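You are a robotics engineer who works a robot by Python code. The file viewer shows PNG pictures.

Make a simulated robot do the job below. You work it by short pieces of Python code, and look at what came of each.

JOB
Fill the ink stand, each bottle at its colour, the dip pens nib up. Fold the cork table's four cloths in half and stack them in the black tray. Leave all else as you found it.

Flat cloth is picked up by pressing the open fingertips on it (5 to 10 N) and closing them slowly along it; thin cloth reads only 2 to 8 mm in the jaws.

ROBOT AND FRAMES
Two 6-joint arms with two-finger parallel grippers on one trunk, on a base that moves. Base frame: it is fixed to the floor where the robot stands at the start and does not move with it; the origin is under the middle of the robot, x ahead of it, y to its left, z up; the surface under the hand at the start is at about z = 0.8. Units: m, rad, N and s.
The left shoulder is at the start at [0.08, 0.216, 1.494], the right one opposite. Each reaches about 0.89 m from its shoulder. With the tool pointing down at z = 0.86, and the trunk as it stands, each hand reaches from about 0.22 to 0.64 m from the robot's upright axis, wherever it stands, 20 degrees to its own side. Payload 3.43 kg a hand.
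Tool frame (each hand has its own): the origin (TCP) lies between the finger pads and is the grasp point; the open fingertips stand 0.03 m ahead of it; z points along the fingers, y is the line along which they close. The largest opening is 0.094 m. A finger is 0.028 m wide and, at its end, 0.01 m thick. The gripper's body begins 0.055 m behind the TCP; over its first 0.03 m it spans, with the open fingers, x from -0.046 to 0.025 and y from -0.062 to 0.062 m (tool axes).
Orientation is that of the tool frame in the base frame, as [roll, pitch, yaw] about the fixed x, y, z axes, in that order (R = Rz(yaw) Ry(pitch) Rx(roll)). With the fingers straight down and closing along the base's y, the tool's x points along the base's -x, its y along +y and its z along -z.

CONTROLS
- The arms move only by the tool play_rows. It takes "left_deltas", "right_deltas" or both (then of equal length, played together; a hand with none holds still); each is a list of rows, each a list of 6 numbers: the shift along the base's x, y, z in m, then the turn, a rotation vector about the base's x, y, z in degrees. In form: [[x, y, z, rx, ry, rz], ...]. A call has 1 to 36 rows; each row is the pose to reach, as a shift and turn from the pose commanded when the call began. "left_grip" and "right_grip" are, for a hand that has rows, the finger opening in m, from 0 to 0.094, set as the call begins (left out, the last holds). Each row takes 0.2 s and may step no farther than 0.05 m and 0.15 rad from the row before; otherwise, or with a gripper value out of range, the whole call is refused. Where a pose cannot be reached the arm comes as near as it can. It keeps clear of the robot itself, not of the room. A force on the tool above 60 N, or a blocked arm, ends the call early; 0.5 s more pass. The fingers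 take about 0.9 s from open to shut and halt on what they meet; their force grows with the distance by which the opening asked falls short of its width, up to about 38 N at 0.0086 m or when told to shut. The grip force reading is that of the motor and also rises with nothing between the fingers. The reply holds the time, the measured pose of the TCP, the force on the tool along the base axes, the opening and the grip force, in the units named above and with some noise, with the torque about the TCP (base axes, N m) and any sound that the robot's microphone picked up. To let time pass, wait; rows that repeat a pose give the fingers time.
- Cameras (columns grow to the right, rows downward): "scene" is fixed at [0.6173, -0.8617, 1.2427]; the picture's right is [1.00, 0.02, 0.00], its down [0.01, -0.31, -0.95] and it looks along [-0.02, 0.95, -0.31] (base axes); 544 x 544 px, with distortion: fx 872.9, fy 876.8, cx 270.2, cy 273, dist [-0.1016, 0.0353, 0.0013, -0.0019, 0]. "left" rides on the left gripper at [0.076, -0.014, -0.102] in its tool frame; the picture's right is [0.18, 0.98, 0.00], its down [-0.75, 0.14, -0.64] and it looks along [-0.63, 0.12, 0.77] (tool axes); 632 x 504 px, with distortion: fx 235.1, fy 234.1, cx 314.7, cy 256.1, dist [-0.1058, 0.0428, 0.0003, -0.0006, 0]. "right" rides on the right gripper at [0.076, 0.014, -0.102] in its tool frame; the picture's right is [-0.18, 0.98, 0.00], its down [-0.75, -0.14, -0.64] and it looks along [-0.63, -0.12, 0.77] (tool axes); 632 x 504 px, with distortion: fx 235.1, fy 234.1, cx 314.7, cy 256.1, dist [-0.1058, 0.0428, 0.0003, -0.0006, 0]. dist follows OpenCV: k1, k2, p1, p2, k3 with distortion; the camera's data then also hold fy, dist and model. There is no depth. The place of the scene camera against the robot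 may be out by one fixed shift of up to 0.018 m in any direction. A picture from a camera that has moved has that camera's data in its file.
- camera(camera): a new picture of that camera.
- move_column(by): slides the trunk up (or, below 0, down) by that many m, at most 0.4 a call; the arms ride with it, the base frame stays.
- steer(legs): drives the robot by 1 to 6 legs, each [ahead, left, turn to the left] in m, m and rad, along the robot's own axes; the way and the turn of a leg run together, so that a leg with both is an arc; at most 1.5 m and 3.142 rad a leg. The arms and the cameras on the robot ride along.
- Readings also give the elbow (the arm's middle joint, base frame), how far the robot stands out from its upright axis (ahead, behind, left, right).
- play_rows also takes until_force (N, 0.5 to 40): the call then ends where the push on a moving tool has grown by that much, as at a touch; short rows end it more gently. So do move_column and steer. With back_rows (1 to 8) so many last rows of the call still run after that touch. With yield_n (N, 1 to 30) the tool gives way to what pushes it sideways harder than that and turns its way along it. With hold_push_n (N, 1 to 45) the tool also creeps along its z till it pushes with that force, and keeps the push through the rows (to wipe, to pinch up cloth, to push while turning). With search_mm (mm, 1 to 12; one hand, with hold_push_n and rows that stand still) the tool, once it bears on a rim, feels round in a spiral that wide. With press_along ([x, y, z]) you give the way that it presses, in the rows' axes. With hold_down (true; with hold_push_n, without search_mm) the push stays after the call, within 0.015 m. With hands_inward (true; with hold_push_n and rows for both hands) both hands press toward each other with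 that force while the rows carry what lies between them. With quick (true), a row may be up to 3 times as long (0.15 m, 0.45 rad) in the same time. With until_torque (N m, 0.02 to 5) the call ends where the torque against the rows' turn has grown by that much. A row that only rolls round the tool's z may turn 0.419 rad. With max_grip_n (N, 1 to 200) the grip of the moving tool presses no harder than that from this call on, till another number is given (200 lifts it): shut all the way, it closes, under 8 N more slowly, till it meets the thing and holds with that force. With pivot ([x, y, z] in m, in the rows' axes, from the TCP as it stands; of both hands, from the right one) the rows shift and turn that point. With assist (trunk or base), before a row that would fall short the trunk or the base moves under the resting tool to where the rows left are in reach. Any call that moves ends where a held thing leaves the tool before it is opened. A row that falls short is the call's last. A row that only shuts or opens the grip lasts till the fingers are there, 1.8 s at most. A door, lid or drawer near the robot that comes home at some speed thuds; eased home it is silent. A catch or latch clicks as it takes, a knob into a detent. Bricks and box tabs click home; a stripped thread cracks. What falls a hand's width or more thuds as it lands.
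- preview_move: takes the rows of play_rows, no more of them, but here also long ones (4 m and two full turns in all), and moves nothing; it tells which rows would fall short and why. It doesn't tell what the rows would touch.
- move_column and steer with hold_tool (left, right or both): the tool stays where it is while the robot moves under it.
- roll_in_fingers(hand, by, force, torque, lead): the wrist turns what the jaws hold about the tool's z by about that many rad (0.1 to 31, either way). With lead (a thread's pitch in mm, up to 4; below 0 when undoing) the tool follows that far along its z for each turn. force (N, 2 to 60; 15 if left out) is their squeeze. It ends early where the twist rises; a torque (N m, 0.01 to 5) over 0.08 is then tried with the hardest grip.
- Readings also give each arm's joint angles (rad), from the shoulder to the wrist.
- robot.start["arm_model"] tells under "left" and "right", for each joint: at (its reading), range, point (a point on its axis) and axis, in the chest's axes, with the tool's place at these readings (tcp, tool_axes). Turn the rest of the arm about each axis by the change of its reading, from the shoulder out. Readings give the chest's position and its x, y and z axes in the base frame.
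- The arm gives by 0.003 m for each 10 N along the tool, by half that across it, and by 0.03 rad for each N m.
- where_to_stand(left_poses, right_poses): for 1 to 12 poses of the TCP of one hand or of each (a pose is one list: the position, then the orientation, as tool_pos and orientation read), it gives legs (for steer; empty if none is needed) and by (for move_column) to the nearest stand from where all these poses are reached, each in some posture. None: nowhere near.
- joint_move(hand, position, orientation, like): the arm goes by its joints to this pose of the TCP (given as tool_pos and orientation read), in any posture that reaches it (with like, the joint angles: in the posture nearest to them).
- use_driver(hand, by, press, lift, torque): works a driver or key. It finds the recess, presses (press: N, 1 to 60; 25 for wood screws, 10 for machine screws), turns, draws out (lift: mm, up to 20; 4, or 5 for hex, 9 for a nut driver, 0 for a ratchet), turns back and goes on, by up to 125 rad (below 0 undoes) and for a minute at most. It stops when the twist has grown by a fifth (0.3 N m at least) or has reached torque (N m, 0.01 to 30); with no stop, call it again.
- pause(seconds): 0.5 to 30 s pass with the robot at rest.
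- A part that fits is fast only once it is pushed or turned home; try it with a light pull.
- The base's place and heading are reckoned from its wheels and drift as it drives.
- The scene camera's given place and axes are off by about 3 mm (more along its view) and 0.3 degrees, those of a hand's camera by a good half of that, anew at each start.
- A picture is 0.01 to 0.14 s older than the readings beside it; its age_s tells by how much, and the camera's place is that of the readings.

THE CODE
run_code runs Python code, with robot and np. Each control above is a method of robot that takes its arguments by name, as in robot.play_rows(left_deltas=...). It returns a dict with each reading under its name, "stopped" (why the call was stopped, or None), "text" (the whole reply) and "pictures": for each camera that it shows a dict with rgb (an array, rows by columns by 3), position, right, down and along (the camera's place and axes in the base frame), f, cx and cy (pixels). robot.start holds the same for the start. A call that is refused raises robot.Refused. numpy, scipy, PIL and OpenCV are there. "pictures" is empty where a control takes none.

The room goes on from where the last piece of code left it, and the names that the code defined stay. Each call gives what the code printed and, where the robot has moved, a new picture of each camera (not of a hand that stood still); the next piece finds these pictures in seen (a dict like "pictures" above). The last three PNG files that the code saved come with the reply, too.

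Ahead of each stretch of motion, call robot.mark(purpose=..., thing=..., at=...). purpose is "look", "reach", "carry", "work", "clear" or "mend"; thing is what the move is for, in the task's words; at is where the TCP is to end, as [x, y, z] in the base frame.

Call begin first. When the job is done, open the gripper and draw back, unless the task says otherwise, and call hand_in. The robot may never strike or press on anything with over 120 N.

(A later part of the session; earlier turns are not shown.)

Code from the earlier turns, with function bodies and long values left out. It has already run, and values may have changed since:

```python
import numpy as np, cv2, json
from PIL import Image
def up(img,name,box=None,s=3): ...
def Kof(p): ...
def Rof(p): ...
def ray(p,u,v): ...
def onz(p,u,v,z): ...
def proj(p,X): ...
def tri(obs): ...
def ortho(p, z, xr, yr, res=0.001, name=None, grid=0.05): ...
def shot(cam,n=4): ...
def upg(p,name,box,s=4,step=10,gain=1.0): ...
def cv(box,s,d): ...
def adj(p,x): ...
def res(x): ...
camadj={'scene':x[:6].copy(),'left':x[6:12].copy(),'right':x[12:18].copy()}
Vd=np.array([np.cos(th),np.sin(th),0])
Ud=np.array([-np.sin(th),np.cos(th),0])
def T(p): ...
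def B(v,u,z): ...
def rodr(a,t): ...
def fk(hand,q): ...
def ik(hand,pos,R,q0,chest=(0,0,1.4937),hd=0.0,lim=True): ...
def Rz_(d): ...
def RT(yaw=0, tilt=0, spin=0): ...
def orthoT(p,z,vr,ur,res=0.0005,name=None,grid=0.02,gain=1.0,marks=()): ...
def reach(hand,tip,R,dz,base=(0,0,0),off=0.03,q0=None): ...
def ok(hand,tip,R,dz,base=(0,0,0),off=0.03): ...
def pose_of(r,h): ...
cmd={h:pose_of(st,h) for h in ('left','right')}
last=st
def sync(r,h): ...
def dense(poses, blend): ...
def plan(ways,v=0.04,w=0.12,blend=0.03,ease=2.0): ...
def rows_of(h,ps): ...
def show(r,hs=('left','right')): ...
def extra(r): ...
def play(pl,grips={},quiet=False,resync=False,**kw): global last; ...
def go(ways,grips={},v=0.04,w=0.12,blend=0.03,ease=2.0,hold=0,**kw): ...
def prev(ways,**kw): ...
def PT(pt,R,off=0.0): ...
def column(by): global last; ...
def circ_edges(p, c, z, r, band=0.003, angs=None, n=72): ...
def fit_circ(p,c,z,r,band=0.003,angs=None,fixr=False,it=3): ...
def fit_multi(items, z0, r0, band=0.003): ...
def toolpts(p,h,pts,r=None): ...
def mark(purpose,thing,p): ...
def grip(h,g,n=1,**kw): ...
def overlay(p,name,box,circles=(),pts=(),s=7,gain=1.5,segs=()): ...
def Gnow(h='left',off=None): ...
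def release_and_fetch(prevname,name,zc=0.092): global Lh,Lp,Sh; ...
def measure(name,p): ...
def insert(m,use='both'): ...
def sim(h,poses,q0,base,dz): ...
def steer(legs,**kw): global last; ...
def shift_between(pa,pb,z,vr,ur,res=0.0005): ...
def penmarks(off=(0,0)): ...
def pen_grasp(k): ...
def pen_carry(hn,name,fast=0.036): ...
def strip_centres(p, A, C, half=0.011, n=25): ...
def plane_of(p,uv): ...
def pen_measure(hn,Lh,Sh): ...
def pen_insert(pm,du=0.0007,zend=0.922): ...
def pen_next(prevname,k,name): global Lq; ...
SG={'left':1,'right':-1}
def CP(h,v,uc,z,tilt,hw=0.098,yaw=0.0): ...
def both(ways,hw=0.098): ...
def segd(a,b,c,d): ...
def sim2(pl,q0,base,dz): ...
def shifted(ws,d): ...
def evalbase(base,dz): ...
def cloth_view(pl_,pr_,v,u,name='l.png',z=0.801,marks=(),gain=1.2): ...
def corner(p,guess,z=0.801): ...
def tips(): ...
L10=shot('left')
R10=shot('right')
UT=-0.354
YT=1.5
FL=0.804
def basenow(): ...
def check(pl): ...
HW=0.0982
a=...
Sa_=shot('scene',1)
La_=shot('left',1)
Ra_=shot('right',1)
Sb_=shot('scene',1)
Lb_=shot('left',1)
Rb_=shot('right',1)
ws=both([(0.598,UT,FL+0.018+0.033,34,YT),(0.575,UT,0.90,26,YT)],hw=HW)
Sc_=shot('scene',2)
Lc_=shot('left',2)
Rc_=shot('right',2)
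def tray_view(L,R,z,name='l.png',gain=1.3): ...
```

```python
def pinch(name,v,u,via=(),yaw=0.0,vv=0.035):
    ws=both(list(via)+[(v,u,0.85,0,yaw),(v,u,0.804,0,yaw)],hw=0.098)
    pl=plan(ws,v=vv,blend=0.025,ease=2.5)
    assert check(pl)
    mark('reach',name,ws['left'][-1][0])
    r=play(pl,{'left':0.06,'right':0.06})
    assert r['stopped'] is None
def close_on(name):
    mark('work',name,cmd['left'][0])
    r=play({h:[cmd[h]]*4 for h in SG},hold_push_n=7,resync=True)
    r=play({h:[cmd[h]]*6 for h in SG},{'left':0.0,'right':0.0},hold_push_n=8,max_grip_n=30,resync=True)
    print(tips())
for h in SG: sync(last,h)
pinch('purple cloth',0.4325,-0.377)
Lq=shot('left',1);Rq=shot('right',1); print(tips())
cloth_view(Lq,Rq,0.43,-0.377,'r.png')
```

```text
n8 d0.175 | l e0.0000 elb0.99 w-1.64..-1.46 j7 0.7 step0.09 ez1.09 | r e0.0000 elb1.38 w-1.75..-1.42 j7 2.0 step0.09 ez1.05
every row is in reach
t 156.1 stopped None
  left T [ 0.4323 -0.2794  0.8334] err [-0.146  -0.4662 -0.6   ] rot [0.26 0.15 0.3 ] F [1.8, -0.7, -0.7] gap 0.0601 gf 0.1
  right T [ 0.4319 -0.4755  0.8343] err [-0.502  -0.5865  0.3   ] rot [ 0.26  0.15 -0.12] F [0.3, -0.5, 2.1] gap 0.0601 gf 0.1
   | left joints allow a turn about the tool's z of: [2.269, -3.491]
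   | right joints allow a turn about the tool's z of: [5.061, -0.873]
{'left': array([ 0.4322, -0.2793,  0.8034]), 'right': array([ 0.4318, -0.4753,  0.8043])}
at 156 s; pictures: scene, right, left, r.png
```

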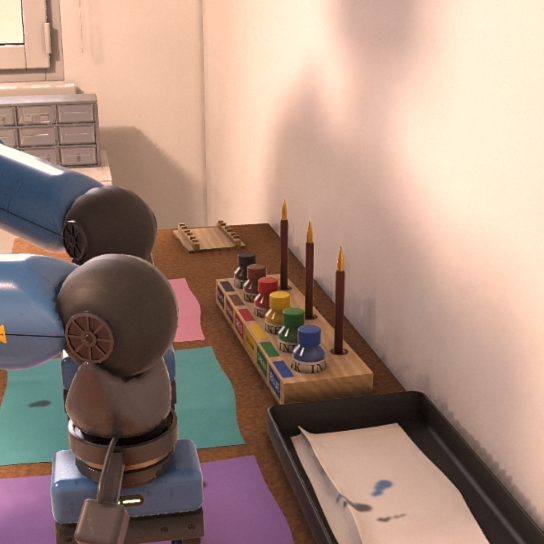

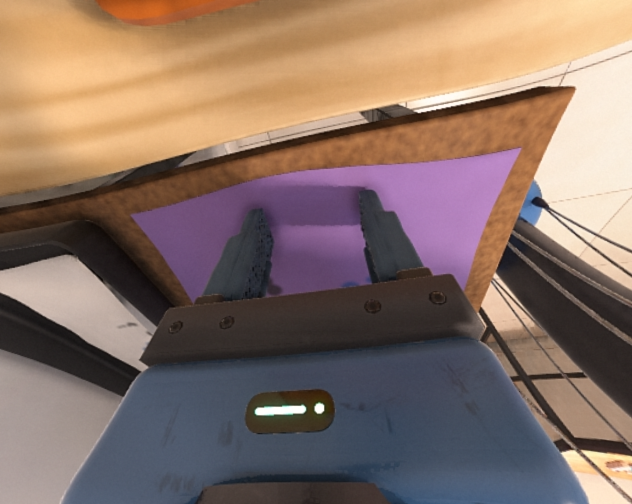

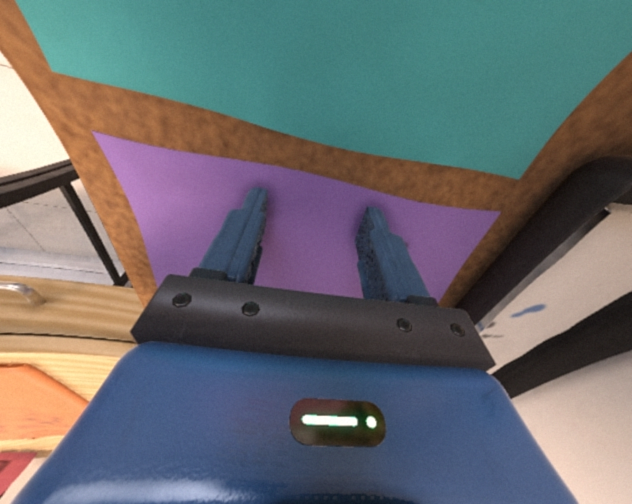

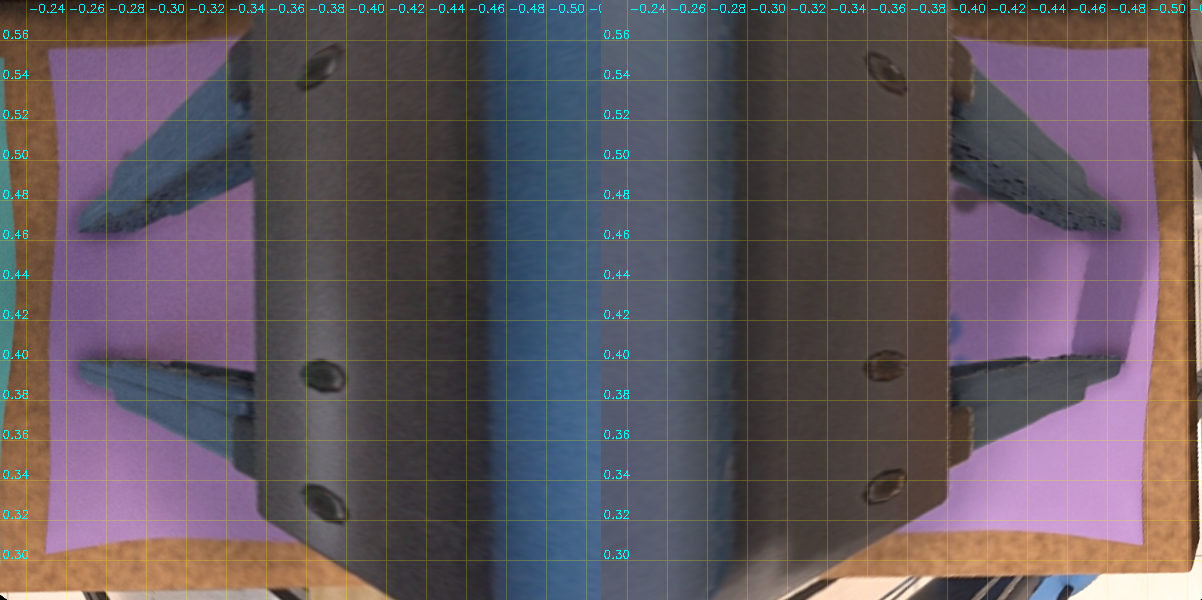

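```python
close_on('purple cloth')
assert all(0.0012<last[h+'_finger_gap']<0.009 for h in SG)
def pinch_geom():
    tp=tips(); dv=tp['left']-tp['right']; c=(tp['left']+tp['right'])/2
    return c[0],c[1],np.hypot(*dv[:2])/2,np.degrees(np.arctan2(-dv[0],dv[1]))
v0,u0,HW,y0=pinch_geom(); print(v0,u0,HW,y0)
ws=both([(v0,u0,0.864,0,y0),(v0+0.02,u0,0.955,16,y0),(0.56,UT,0.963,34,YT)],hw=HW+0.0003)
pl=plan(ws,v=0.028,blend=0.04,ease=2.5)
assert check(pl)
mark('work','purple cloth',ws['left'][-1][0])
r=play(pl,resync=True)
La_=shot('left',1);Ra_=shot('right',1);Sa_=shot('scene',1); print(tips())
```

```text
t 157.1 stopped None
  left T [ 0.4326 -0.2794  0.8311] err [ 0.154  -0.3662 -2.9   ] rot [0.18 0.   0.3 ] F [1.3, -0.9, 5.8] gap 0.0601 gf 0.1
  right T [ 0.4321 -0.4745  0.8314] err [-0.502   0.4135 -2.6   ] rot [ 0.28  0.04 -0.12] F [-1.5, 2.1, 6.8] gap 0.0601 gf 0.3
   | left joints allow a turn about the tool's z of: [2.269, -3.491]
   | right joints allow a turn about the tool's z of: [5.061, -0.873]
t 160.5 stopped None
  left T [ 0.4345 -0.2799  0.8311] err [ 2.  -0.1  0. ] rot [-0.2 -0.4 -0. ] F [5.6, -1.5, 8.8] gap 0.002 gf 36.5
  right T [ 0.4334 -0.4747  0.8319] err [1.3 0.1 0.5] rot [ 0.01 -0.07 -0.  ] F [-1.6, 2.8, 7.8] gap 0.0017 gf 38.1
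   | left joints allow a turn about the tool's z of: [2.269, -3.491]
   | right joints allow a turn about the tool's z of: [5.061, -0.873]
{'left': array([ 0.4347, -0.28  ,  0.8011]), 'right': array([ 0.4334, -0.4745,  0.8019])}
0.4340687093448725 -0.37725340840359184 0.09727165974665357 -0.37100250609232177
n12 d0.174 | l e0.0000 elb0.98 w-1.79..-1.50 j7 0.7 step0.11 ez1.09 | r e0.0000 elb1.38 w-1.85..-1.47 j7 2.0 step0.11 ez1.05
every row is in reach
t 163.3 stopped None
  left T [ 0.539  -0.2561  0.984 ] err [-1.7958  0.4691 -3.8711] rot [0.02 0.64 0.01] F [1.1, -4.2, 0.1] gap 0.002 gf 36.2
  right T [ 0.545  -0.4516  0.9843] err [-0.8356  0.2332 -3.5711] rot [-0.12  0.49 -0.02] F [-1.5, 3.9, 0.0] gap 0.0018 gf 37.8
   | left joints allow a turn about the tool's z of: [2.269, -3.665]
   | right joints allow a turn about the tool's z of: [4.887, -0.873]
{'left': array([ 0.5555, -0.2555,  0.9589]), 'right': array([ 0.5616, -0.4511,  0.9593])}
at 164 s; pictures: scene, right, left
```

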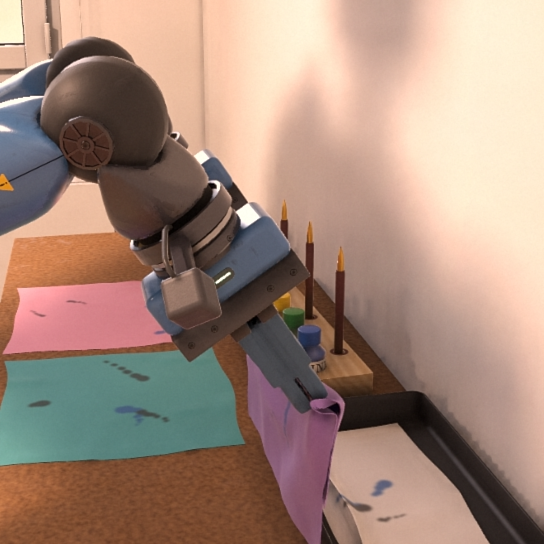

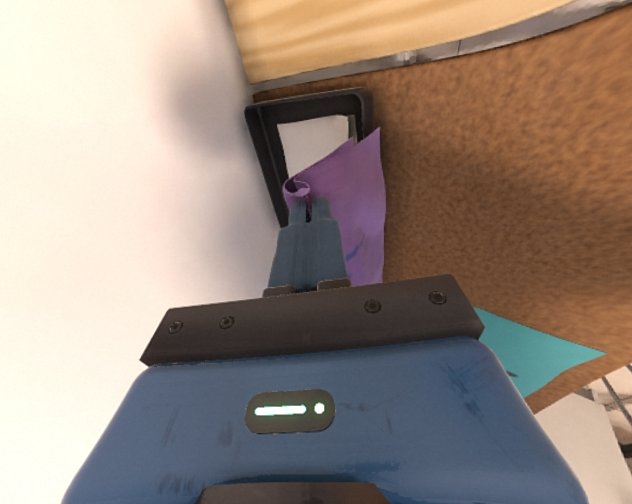

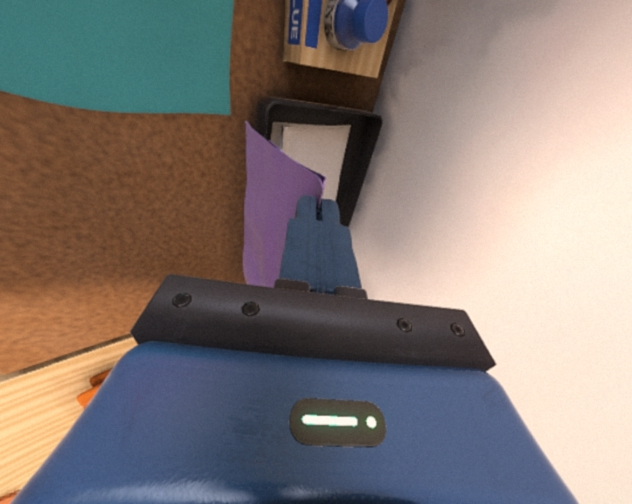

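```python
La_=shot('left',3);Ra_=shot('right',3);Sa_=shot('scene',3)
upg(Sa_,'s.png',(220,330,400,544),5,gain=1.3)
upg(La_,'l.png',(210,100,370,290),6,gain=1.5);upg(Ra_,'r.png',(260,100,420,290),6,gain=1.5)
```

```text
at 164 s; pictures: s.png, l.png, r.png
```

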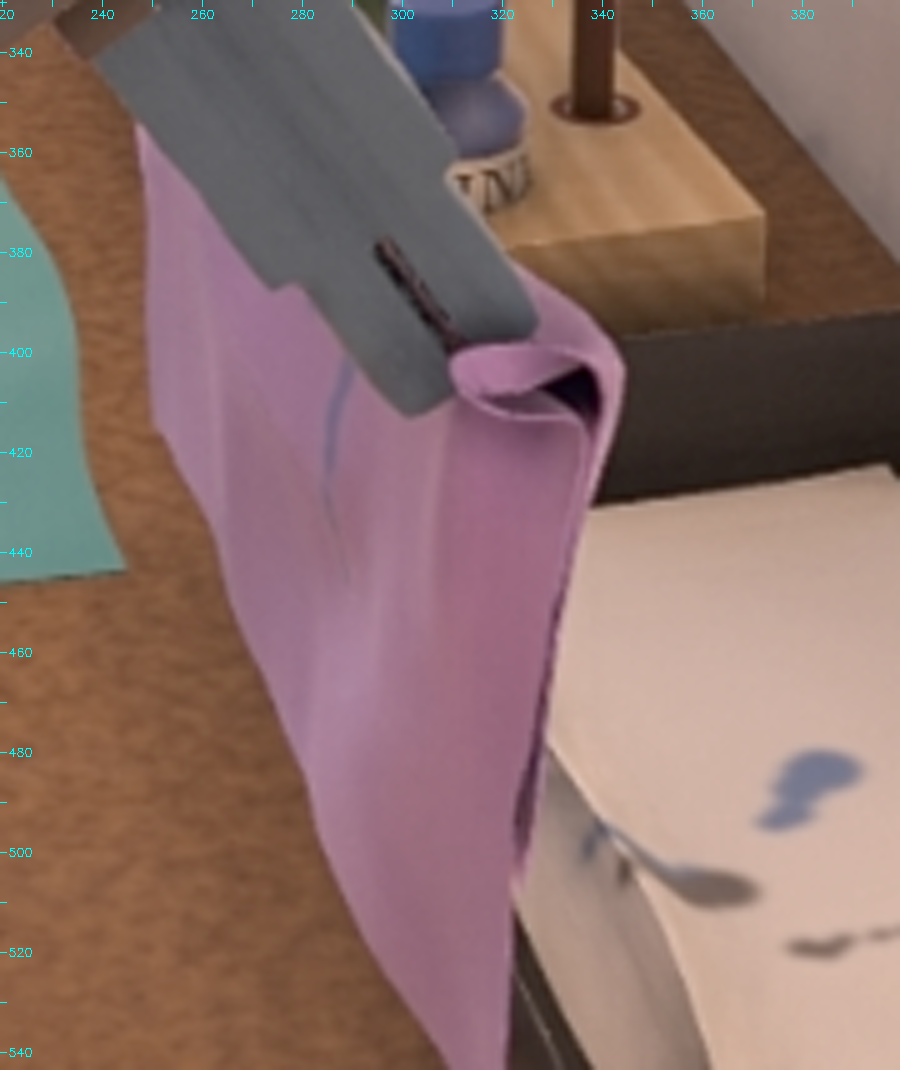

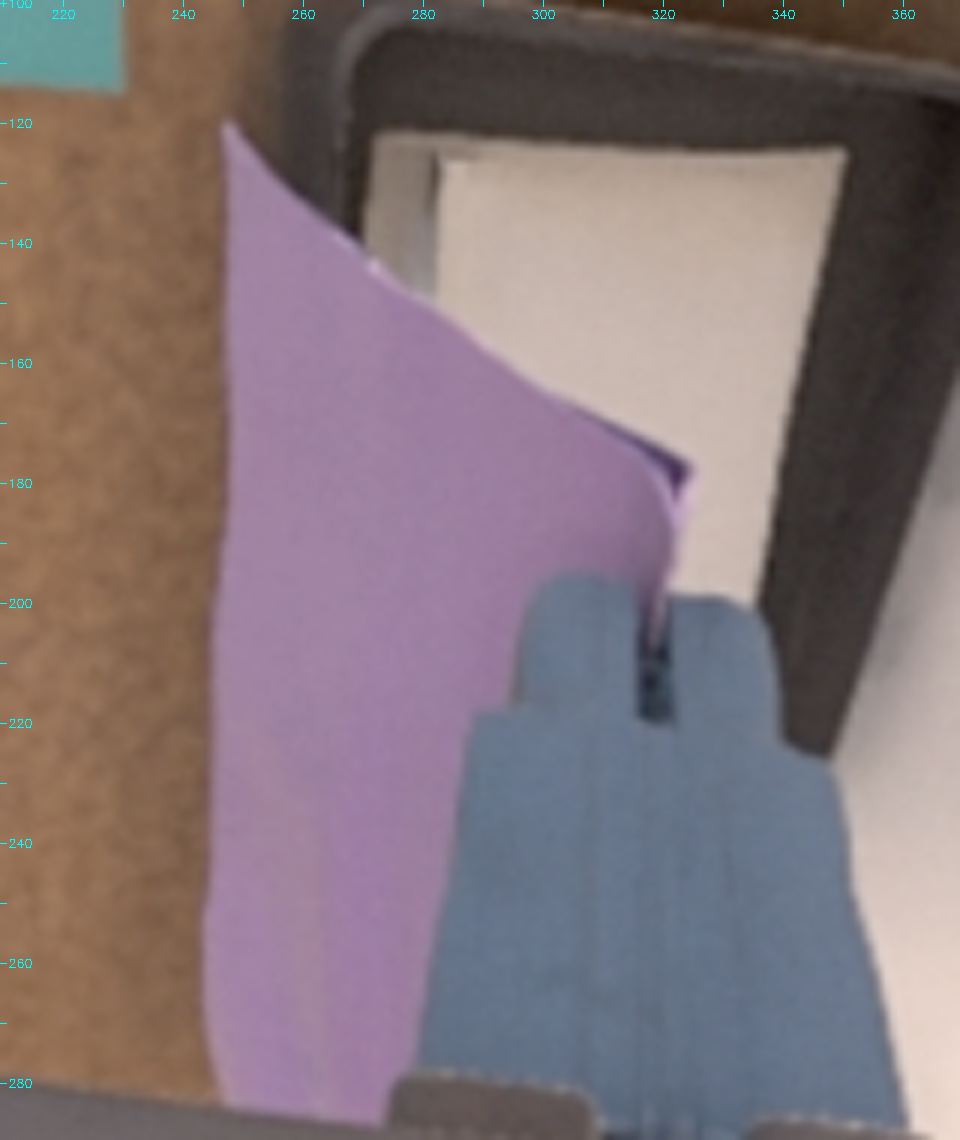

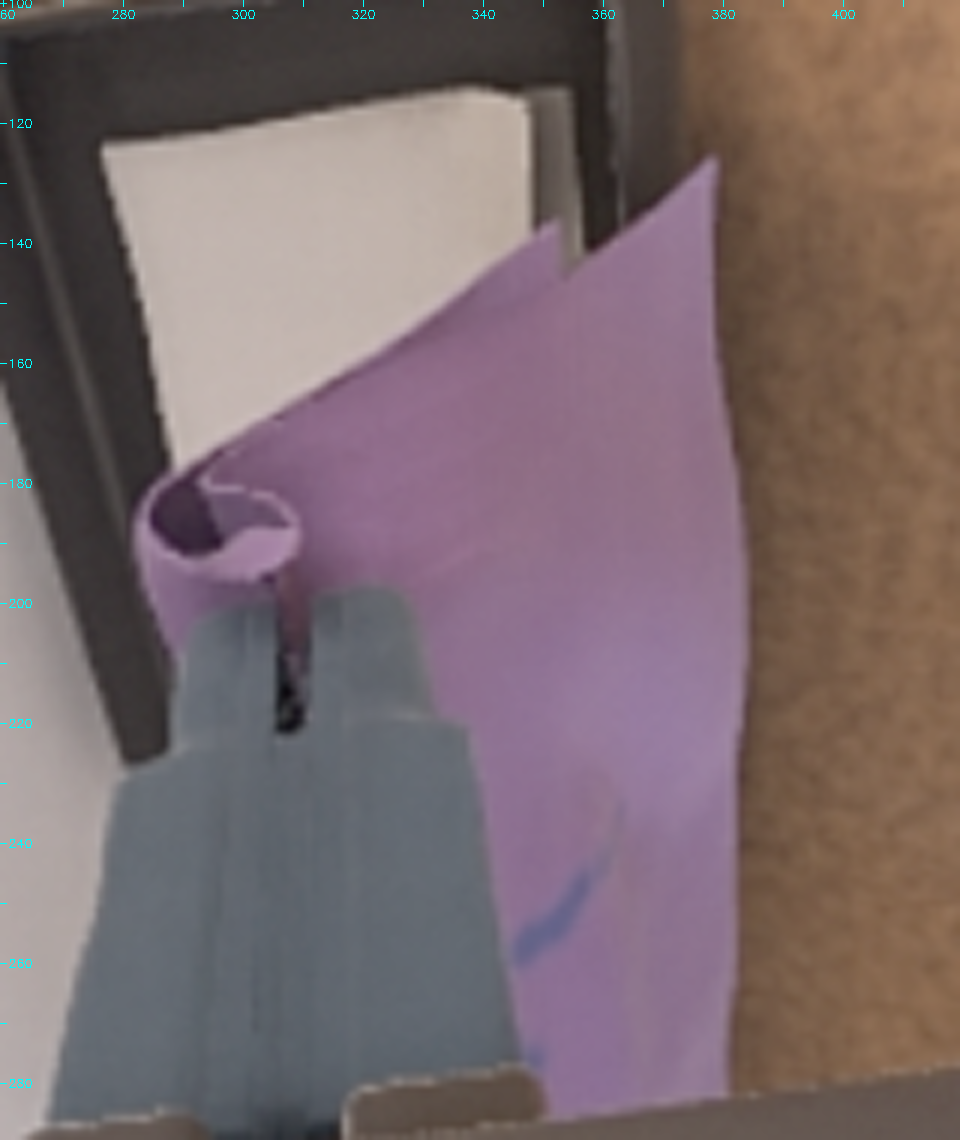

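```python
Sa=adj(Sa_,camadj['scene'])
# refit the scene camera on the fingertips' known place
tp=tips(); print(tp)
P,R=pose_of(last,'right'); X=P+0.03*R[:,2]+0.014*R[:,0]; print('tip px',proj(Sa,X[None]))
print('far right',(lambda t:(T(t[0]),t[1]))(tri([(Sa,323,506),(Ra_,352.5,136)])))
print('near left',(lambda t:(T(t[0]),t[1]))(tri([(Sa,250.5,415),(La_,247,119.5)])))
for p,uv in ((Ra_,(378.5,125.5)),(Ra_,(352.5,136)),(La_,(247,119.5)),(La_,(272,143))):
    o,dd=ray(p,*uv); print(uv,[T(o+dd*(z-o[2])/dd[2]).round(3).tolist() for z in (0.83,0.845,0.86,0.875,0.89)])
```

```text
{'left': array([ 0.5555, -0.2555,  0.9589]), 'right': array([ 0.5616, -0.4511,  0.9593])}
tip px [[318.177  398.4602]]
far right (array([ 0.5654, -0.4807,  0.8856]), [0.0030518470476306025, 0.00305184704763074])
near left (array([ 0.5575, -0.2269,  0.8264]), [0.0012332737118795855, 0.001233273711879879])
(378.5, 125.5) [[0.569, -0.474, 0.83], [0.563, -0.478, 0.845], [0.557, -0.481, 0.86], [0.552, -0.485, 0.875], [0.546, -0.489, 0.89]]
(352.5, 136) [[0.597, -0.464, 0.83], [0.589, -0.469, 0.845], [0.582, -0.473, 0.86], [0.574, -0.477, 0.875], [0.567, -0.481, 0.89]]
(247, 119.5) [[0.557, -0.226, 0.83], [0.552, -0.223, 0.845], [0.546, -0.22, 0.86], [0.54, -0.218, 0.875], [0.535, -0.215, 0.89]]
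(272, 143) [[0.585, -0.247, 0.83], [0.578, -0.243, 0.845], [0.57, -0.238, 0.86], [0.563, -0.234, 0.875], [0.555, -0.23, 0.89]]
at 164 s; pictures: none, as the robot has not moved
```

```python
TZ=0.801; UV=-0.372
v0,u0,HW,y0=pinch_geom(); HW-=0.001
ws=both([(0.556,UV,TZ+0.140,34,0.5),(0.540,UV,TZ+0.128,34,0.5),(0.524,UV,TZ+0.116,34,0.5),(0.50,UV,TZ+0.094,35,0.5),(0.485,UV,TZ+0.082,36,0.5),(0.468,UV,TZ+0.072,37,0.5),(0.45,UV,TZ+0.056,38,0.5),(0.412,UV,TZ+0.016,42,0.5)],hw=HW)
pl=plan(ws,v=0.013,blend=0.008,ease=1.5)
assert check(pl)
mark('mend','purple cloth',ws['left'][-1][0])
r=play(pl)
r=play({h:[cmd[h]] for h in SG},{'left':0.014,'right':0.014},quiet=True)
ws=both([(0.388,UV,TZ+0.030,42,0.5),(0.40,UV,0.875,25,0.5),(0.50,UV,0.885,0,0.5)],hw=0.098)
r=go(ws,v=0.022,blend=0.015,ease=2)
Lq=shot('left',2);Rq=shot('right',2); print(tips())
cloth_view(Lq,Rq,0.46,UV,'r.png',gain=1.3)
```

```text
n19 d0.145 | l e0.0000 elb1.23 w-1.54..-1.33 j7 0.7 step0.04 ez1.05 | r e0.0000 elb1.68 w-1.46..-1.05 j7 2.5 step0.05 ez1.03
left hand would fall short: row 16, 17, 18, 19 (row 16: the arm would meet the robot's body; short by 0.007 m and 0.0 rad; no clear posture reaches the last pose from here; it does with the base -0.071 m ahead and -0.071 to the left; it does with the tool turned by [-0.052, 0.262, 0.0] rad about the base axes; with assist the robot looks for a place from which the rows are in reach)
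Traceback (most recent call last):
  File "code53", line 6, in <module>
    assert check(pl)
           ~~~~~^^^^
AssertionError
at 164 s; pictures: scene
```

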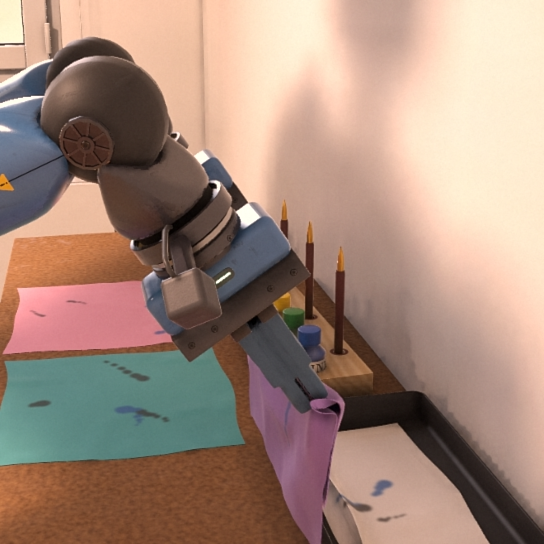

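```python
ws=both([(0.556,UV,TZ+0.140,33,0.5),(0.540,UV,TZ+0.128,32,0.5),(0.524,UV,TZ+0.116,31,0.5),(0.50,UV,TZ+0.094,29,0.5),(0.485,UV,TZ+0.082,28,0.5),(0.468,UV,TZ+0.072,26,0.5),(0.45,UV,TZ+0.056,24,0.5),(0.414,UV,TZ+0.016,20,0.5)],hw=HW)
ws2=both([(0.398,UV,TZ+0.035,17,0.5),(0.41,UV+0.03,0.89,10,0.5)],hw=0.098)
assert check(plan({h:ws[h]+ws2[h] for h in SG},v=0.02,blend=0.003))
pl=plan(ws,v=0.013,blend=0.008,ease=1.5)
mark('mend','purple cloth',ws['left'][-1][0])
r=play(pl)
r=play({h:[cmd[h]] for h in SG},{'left':0.014,'right':0.014},quiet=True)
mark('clear','purple cloth',ws2['left'][-1][0])
r=go(ws2,v=0.022,blend=0.015,ease=2)
Lq=shot('left',2);Rq=shot('right',2); print(tips())
cloth_view(Lq,Rq,0.46,UV,'r.png',gain=1.3)
orthoT(Lq,0.801,(0.27,0.58),(-0.26,0.05),0.0005,'l.png')
```

```text
n17 d0.162 | l e0.0000 elb1.29 w-1.79..-1.47 j7 0.7 step0.08 ez1.06 | r e0.0000 elb1.68 w-1.80..-1.42 j7 2.2 step0.09 ez1.03
every row is in reach
t 168.3 stopped None
  left T [ 0.4024 -0.2752  0.8443] err [-0.5352 -0.0695 -0.8908] rot [ 0.21 -0.16  0.09] F [3.4, -0.5, 1.2] gap 0.002 gf 36.5
  right T [ 0.4044 -0.4691  0.8448] err [-0.1353 -0.2199 -0.3908] rot [-0.18 -0.25  0.01] F [-2.4, 2.6, 0.8] gap 0.0018 gf 38.2
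   | left joints allow a turn about the tool's z of: [2.443, -3.316]
   | right joints allow a turn about the tool's z of: [5.061, -0.698]
t 170.7 stopped None
  left T [ 0.4034 -0.2436  0.919 ] err [-0.6452  0.3559 -0.5442] rot [ 0.22  0.05 -0.2 ] F [0.4, -2.5, -0.2] gap 0.0139 gf 0.1
  right T [ 0.406  -0.4406  0.9193] err [ 0.4312 -0.4448 -0.2442] rot [ 0.04 -0.17 -0.11] F [0.4, 0.7, 1.3] gap 0.0138 gf 0.1
   | left joints allow a turn about the tool's z of: [2.269, -3.491]
   | right joints allow a turn about the tool's z of: [4.887, -0.873]
{'left': array([ 0.4086, -0.2434,  0.8895]), 'right': array([ 0.4113, -0.4405,  0.8898])}
at 171 s; pictures: scene, right, left, r.png, l.png
```

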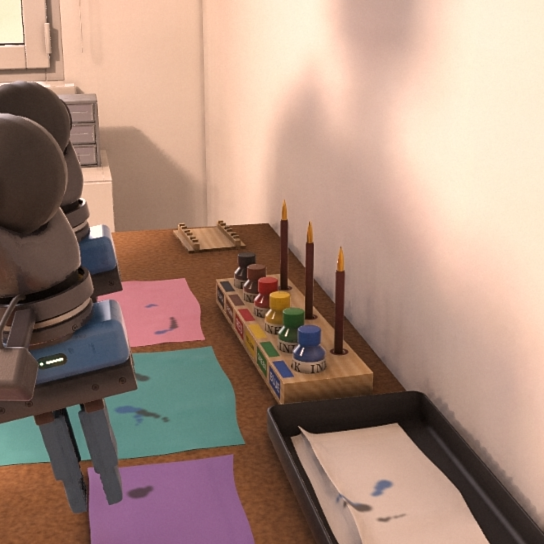

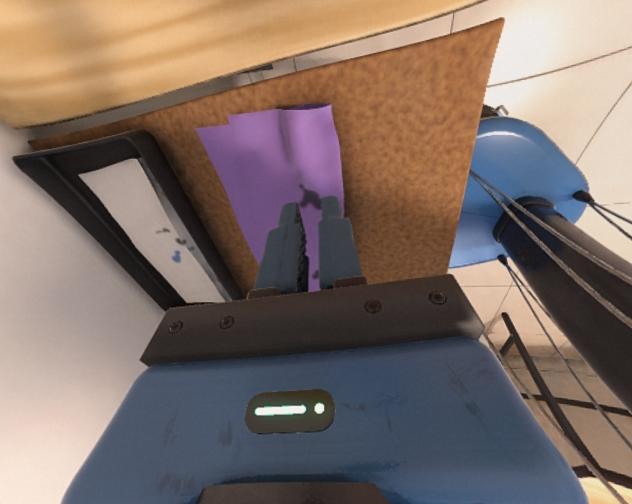

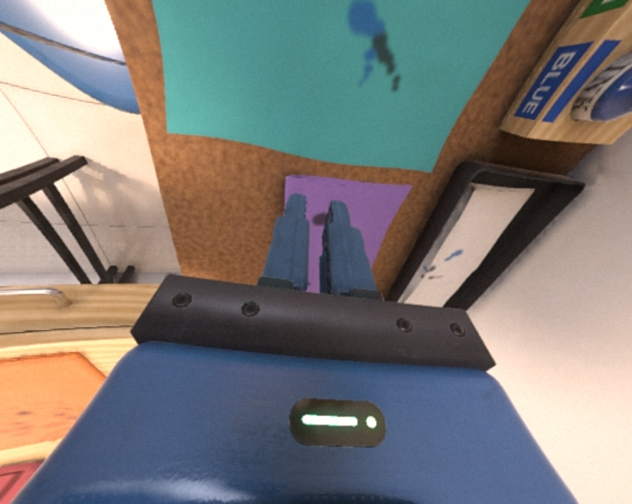

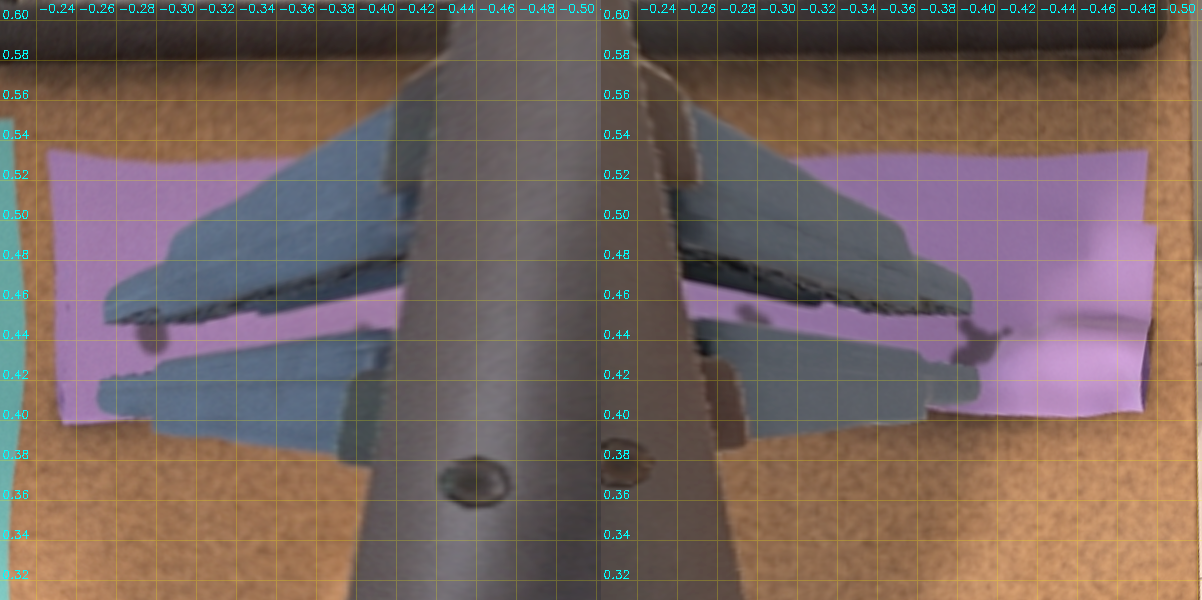

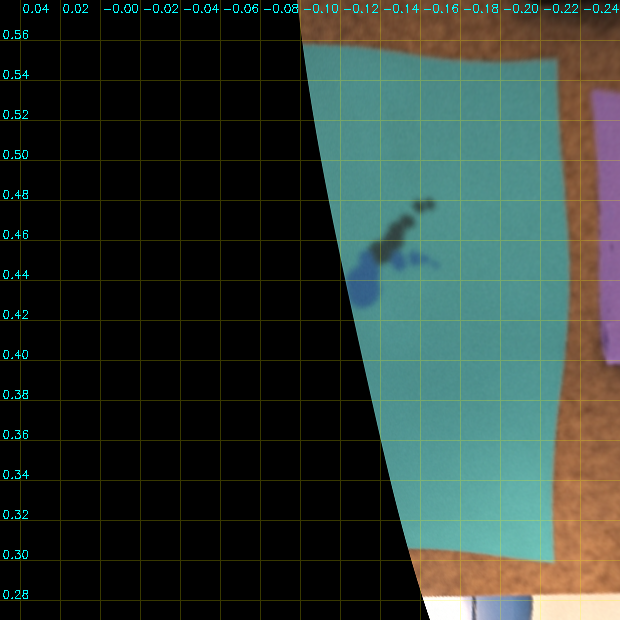

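```python
for h in SG: sync(last,h)
pinch('green cloth',0.426,-0.105,via=[(0.424,-0.14,0.885,3,0.0)])
def wr(r): return {h:(T(np.array(r[h+'_wrist_force'])).round(1),T(np.array(r[h+'_wrist_torque'])).round(3)) for h in SG}
w0=wr(last); print('free',w0)
mark('work','green cloth',cmd['left'][0])
r=play({h:[cmd[h]]*6 for h in SG},hold_push_n=9,resync=True)
w1=wr(r); print('pressed',w1); print(tips(),r['chest axes'])
Lq=shot('left',2);Rq=shot('right',2)
cloth_view(Lq,Rq,0.426,-0.105,'r.png')
```

```text
n11 d0.178 | l e0.0000 elb1.58 w-1.91..-1.72 j7 1.1 step0.09 ez1.03 | r e0.0000 elb1.57 w-1.89..-1.69 j7 2.0 step0.10 ez1.03
every row is in reach
t 173.5 stopped None
  left T [ 0.4257 -0.0071  0.8335] err [-0.2675 -0.1976 -0.5   ] rot [-0.09 -0.41  0.02] F [0.2, -1.8, 0.8] gap 0.0594 gf 0.0
  right T [ 0.4257 -0.2029  0.8342] err [-0.3236 -0.0179  0.2   ] rot [ 0.05 -0.2   0.11] F [-1.5, -0.6, 2.6] gap 0.0597 gf 0.0
   | left joints allow a turn about the tool's z of: [1.92, -4.014]
   | right joints allow a turn about the tool's z of: [4.363, -1.571]
free {'left': (array([-0.2, -1.8,  0.8]), array([0.189, 0.204, 0.07 ])), 'right': (array([-1.6, -0.3,  2.6]), array([ 0.022, -0.087,  0.1  ]))}
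t 174.8 stopped None
  left T [ 0.426  -0.0073  0.8311] err [ 0.0325 -0.2976 -2.9   ] rot [ 0.01 -0.02  0.07] F [-0.7, -0.8, 11.7] gap 0.0594 gf 0.1
  right T [ 0.4253 -0.203   0.8314] err [-0.7236 -0.1179 -2.6   ] rot [-0.09 -0.11  0.11] F [-1.5, -0.8, 7.7] gap 0.0597 gf 0.0
   | left joints allow a turn about the tool's z of: [1.92, -4.014]
   | right joints allow a turn about the tool's z of: [4.363, -1.571]
pressed {'left': (array([-0.9, -0.6, 11.7]), array([0.283, 0.213, 0.1  ])), 'right': (array([-1.6, -0.5,  7.7]), array([-0.156,  0.035,  0.15 ]))}
{'left': array([ 0.426 , -0.0073,  0.8011]), 'right': array([ 0.4253, -0.203 ,  0.8014])} [[1.0, -0.0036, 0.0011], [0.0036, 1.0, 0.0001], [-0.0011, -0.0001, 1.0]]
at 175 s; pictures: scene, right, left, r.png
```

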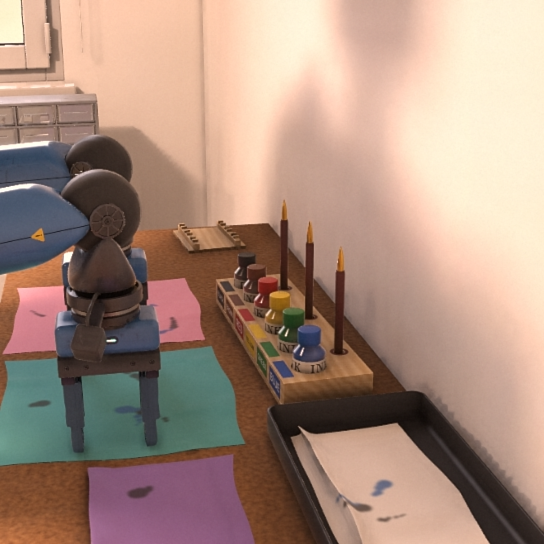

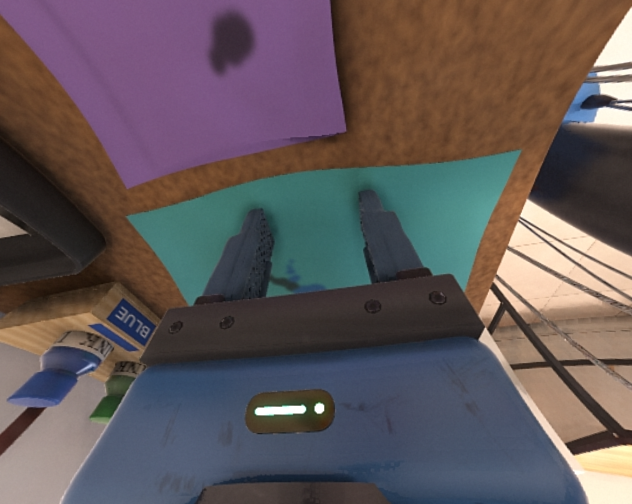

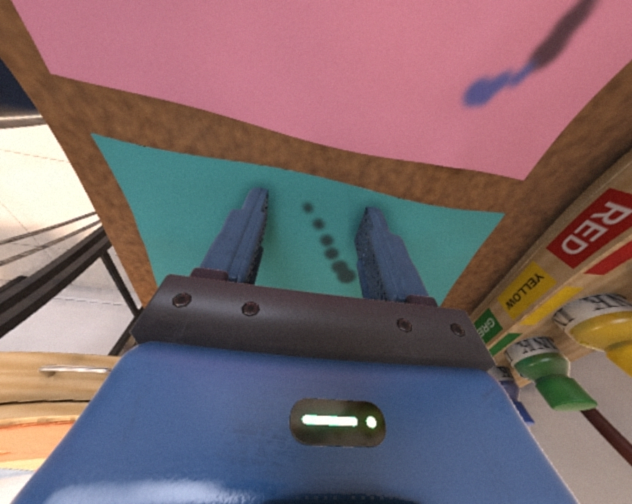

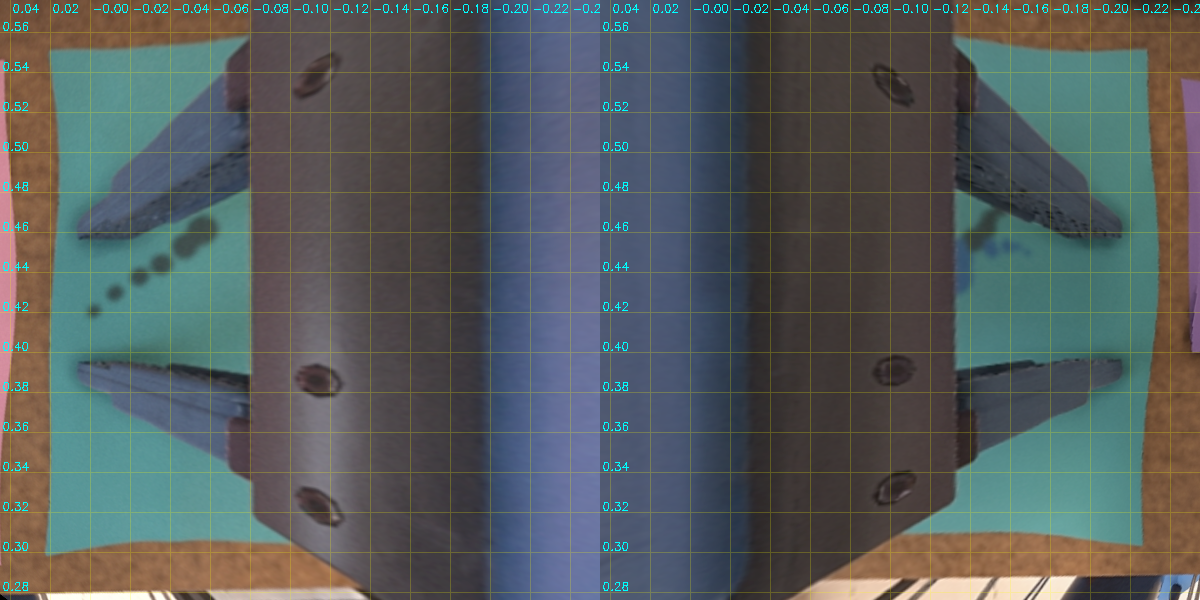

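```python
def corners4(L,R,guess):
    out=[]
    for p,g in zip((L,L,R,R),guess):
        uv=proj(p,B(g[0],g[1],0.801)[None])[0]
        im=p['rgb'].astype(np.float32); c=proj(p,B(g[0]+np.sign(np.mean([x[0] for x in guess])-g[0])*0.03,g[1]+np.sign(np.mean([x[1] for x in guess])-g[1])*0.008,0.801)[None])[0]
        out.append(uv)
    return out
def cloth_mask(p,col,v,u,res=0.0005):
    im=orthoT(p,0.801,(v-0.15,v+0.15),(u-0.15,u+0.15),res,grid=0).astype(float); im=cv2.GaussianBlur(im,(0,0),1.5)
    r_,g_,b_=im[...,0]+1,im[...,1]+1,im[...,2]+1
    return {'green':(g_/r_>1.15)&(g_/b_>0.9),'pink':(b_/g_>0.97)&(r_/g_>1.2),'purple':(b_/g_>1.12)&(r_/g_>1.08)}[col]
def ends(L,R,col,v,u,res=0.0005):
    o=[]
    for p,uu in ((L,u+0.113),(R,u-0.113)):
        m=cloth_mask(p,col,v,u,res); c=int((u+0.15-uu)/res); rows=np.where(m[:,c-2:c+3].mean(1)>0.5)[0]
        o.append((v+0.15-rows.max()*res,v+0.15-rows.min()*res))
    return np.array(o)
e0=ends(Lq,Rq,'green',0.426,-0.105); print(e0,e0.mean(1))
r=play({h:[cmd[h]]*3 for h in SG},{'left':0.042,'right':0.042},hold_push_n=9,resync=True); print(wr(r))
Lq=shot('left',1);Rq=shot('right',1)
e1=ends(Lq,Rq,'green',0.426,-0.105); print(e1,(e1-e0)*1000)
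```

```text
[[0.301  0.551 ]
 [0.3045 0.551 ]] [0.426  0.4277]
t 176.5 stopped stopped in row 2 (left hand): the held thing left the tool; the commanded pose is now the measured one
  left T [ 0.426  -0.0078  0.8313] err [ 0.1 -0.5  0.2] rot [ 0.1   0.07 -0.06] F [0.1, -1.3, 1.1] gap 0.0413 gf 0.0
  right T [ 0.4261 -0.2028  0.8315] err [0.8 0.3 0.1] rot [-0.08  0.1  -0.  ] F [-1.6, 0.7, 2.2] gap 0.0421 gf 0.0
   | left joints allow a turn about the tool's z of: [1.92, -4.014]
   | right joints allow a turn about the tool's z of: [4.363, -1.571]
   | stopped in row 2 (left hand): the held thing left the tool; the commanded pose is now the measured one
{'left': (array([-0.2, -1.3,  1.1]), array([ 0.12 ,  0.168, -0.05 ])), 'right': (array([-1.4,  1. ,  2.2]), array([-0.218, -0.105,  0.03 ]))}
[[0.305  0.5415]
 [0.3115 0.544 ]] [[ 4.  -9.5]
 [ 7.  -7. ]]
at 176 s; pictures: scene, right, left
```

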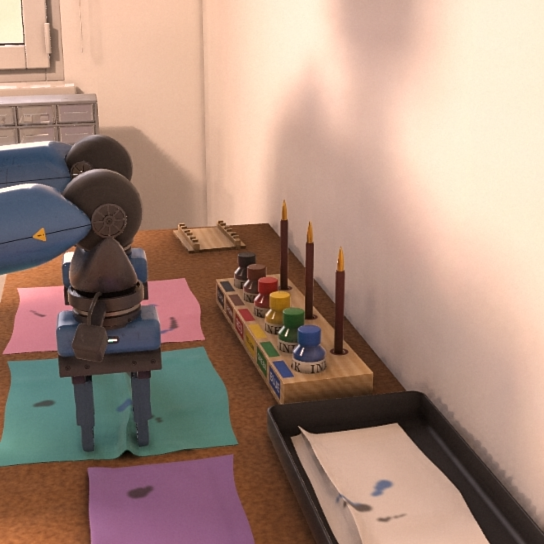

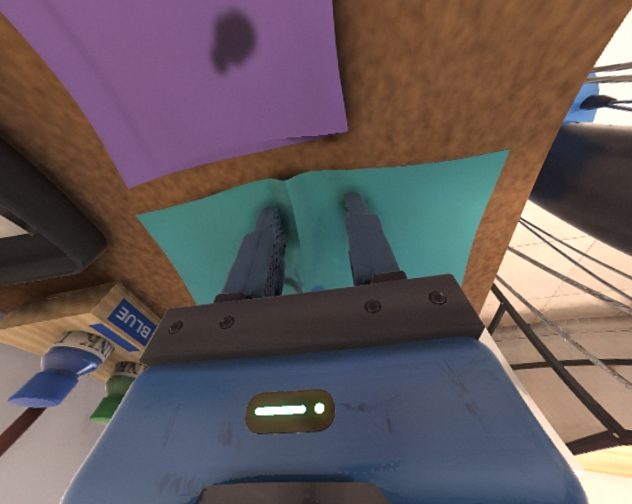

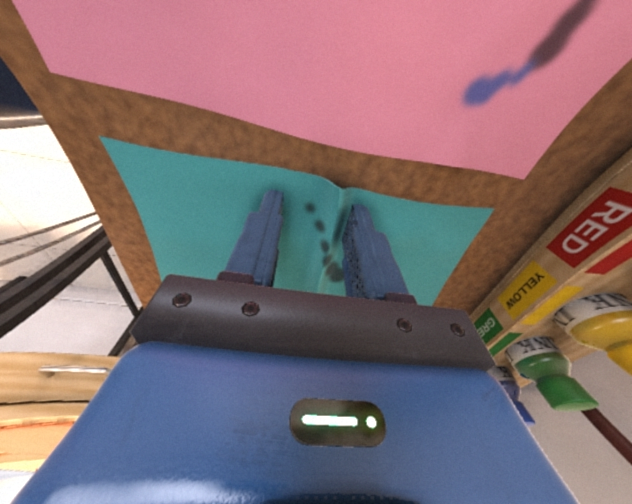

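```python
r=play({h:[cmd[h]]*5 for h in SG},hold_push_n=9,resync=True); print(wr(r))
r=play({h:[cmd[h]]*6 for h in SG},{'left':0.0,'right':0.0},hold_push_n=9,max_grip_n=30,resync=True); print(wr(r))
Lq=shot('left',1);Rq=shot('right',1)
e1=ends(Lq,Rq,'green',0.426,-0.105); print(e1,(e1-e0)*1000,e1.mean(1),tips())
```

```text
t 177.7 stopped None
  left T [ 0.4258 -0.0079  0.8311] err [-0.1 -0.1 -0.2] rot [ 0.14 -0.09 -0.  ] F [0.3, -0.4, 9.9] gap 0.0413 gf 0.1
  right T [ 0.426  -0.2028  0.8313] err [-0.1  0.  -0.2] rot [ 0.03 -0.11  0.  ] F [-0.8, 0.1, 8.6] gap 0.042 gf 0.0
   | left joints allow a turn about the tool's z of: [1.92, -4.014]
   | right joints allow a turn about the tool's z of: [4.363, -1.571]
{'left': (array([ 0.2, -0.5,  9.9]), array([ 0.188,  0.245, -0.06 ])), 'right': (array([-0.8,  0.3,  8.6]), array([-0.234, -0.04 ,  0.04 ]))}
t 180.4 stopped None
  left T [ 0.428  -0.0087  0.8312] err [ 2.3 -0.3  0.1] rot [-0.02 -0.42  0.17] F [5.4, 1.4, 10.0] gap 0.002 gf 37.7
  right T [ 0.4255 -0.2025  0.8313] err [-0.6  0.2  0. ] rot [-0.09 -0.14  0.  ] F [-1.1, -0.1, 9.0] gap 0.0022 gf 37.9
   | left joints allow a turn about the tool's z of: [1.92, -4.014]
   | right joints allow a turn about the tool's z of: [4.363, -1.571]
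{'left': (array([ 5.6,  0.2, 10. ]), array([-0.184,  0.   ,  0.14 ])), 'right': (array([-1.1,  0.1,  9. ]), array([-0.21 ,  0.068,  0.11 ]))}
[[0.309  0.5255]
 [0.331  0.5235]] [[  8.  -25.5]
 [ 26.5 -27.5]] [0.4172 0.4272] {'left': array([ 0.4283, -0.0086,  0.8012]), 'right': array([ 0.4256, -0.2026,  0.8013])}
at 180 s; pictures: scene, right, left
```

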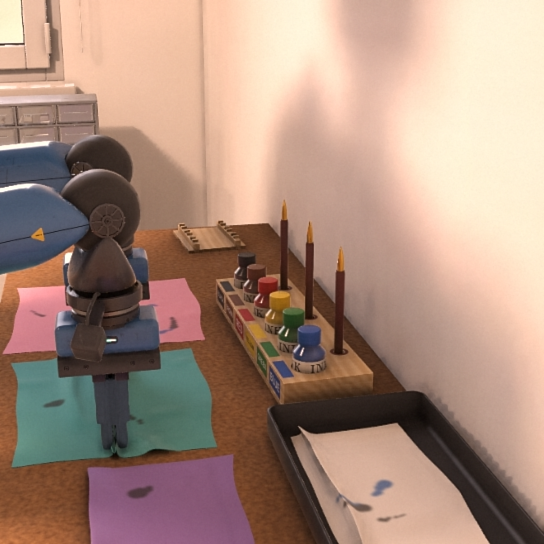

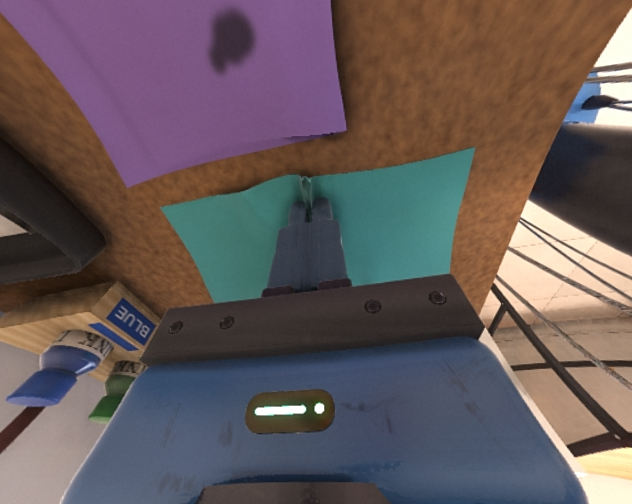

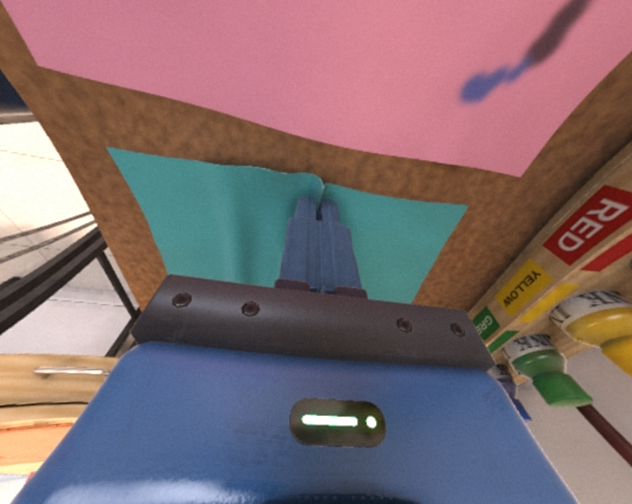

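```python
def lean(h,deg,dz=0.0,dv=0.0,du=0.0):
    p,R=cmd[h]; tip=p+0.03*R[:,2]+B(dv,du,dz); R2=rodr(Ud,-np.radians(deg))@R
    return (tip-0.03*R2[:,2],R2)
def tilt_of(h):
    z=pose_of(last,h)[1][:,2]; return np.degrees(np.arctan2(z@Vd,-z[2]))
print(tilt_of('left'),tilt_of('right'))
mark('mend','green cloth',cmd['left'][0])
play({'left':[lean('left',0,0.0045,-0.001)]*2},quiet=True,resync=True)
r=play({'left':[lean('left',1.5-tilt_of('left'))]*4},{'left':0.045},resync=True)
Lq=shot('left',1); print(ends(Lq,Rq,'green',0.426,-0.105),tips())
r=play({'left':[cmd['left']]*5},hold_push_n=8,resync=True); print(wr(r),tilt_of('left'))
r=play({'left':[cmd['left']]*6},{'left':0.0},hold_push_n=8,max_grip_n=30,resync=True); print(wr(r),tilt_of('left'))
Lq=shot('left',1);Rq=shot('right',1)
e1=ends(Lq,Rq,'green',0.426,-0.105); print(e1,e1.mean(1),tips())
```

```text
0.49194387333799194 0.20638605973287594
t 181.9 stopped None
  left T [ 0.4248 -0.0085  0.8321] err [ 1.1132 -0.1182  0.6102] rot [ 0.24 -0.26 -0.01] F [3.1, -0.7, 1.0] gap 0.0445 gf 0.1
   | left joints allow a turn about the tool's z of: [1.92, -4.014]
[[0.309  0.521 ]
 [0.331  0.5235]] {'left': array([ 0.4257, -0.0083,  0.8021]), 'right': array([ 0.4256, -0.2027,  0.8013])}
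t 183.1 stopped None
  left T [ 0.4249 -0.0085  0.8319] err [ 0.1  0.  -0.2] rot [-0.16  0.2   0.  ] F [3.2, 0.5, 7.6] gap 0.0443 gf 0.1
   | left joints allow a turn about the tool's z of: [1.92, -4.014]
{'left': (array([ 3.2, -0.2,  7.6]), array([0.14 , 0.307, 0.08 ])), 'right': (array([-0.9,  0.1,  8.9]), array([-0.205,  0.046,  0.14 ]))} 1.5805911232799845
t 186.1 stopped None
  left T [ 0.4238 -0.0082  0.8314] err [-1.1  0.  -0.5] rot [-0.09 -0.14 -0.  ] F [0.5, 0.8, 8.8] gap 0.002 gf 37.5
   | left joints allow a turn about the tool's z of: [1.92, -4.014]
{'left': (array([0.7, 0.7, 8.8]), array([-0.131,  0.285, -0.12 ])), 'right': (array([-0.3,  0.1,  8.3]), array([-0.239,  0.033,  0.11 ]))} 1.6953184491895565
[[0.309  0.5205]
 [0.331  0.524 ]] [0.4147 0.4275] {'left': array([ 0.4247, -0.0082,  0.8014]), 'right': array([ 0.4255, -0.2026,  0.8013])}
at 186 s; pictures: scene, left
```

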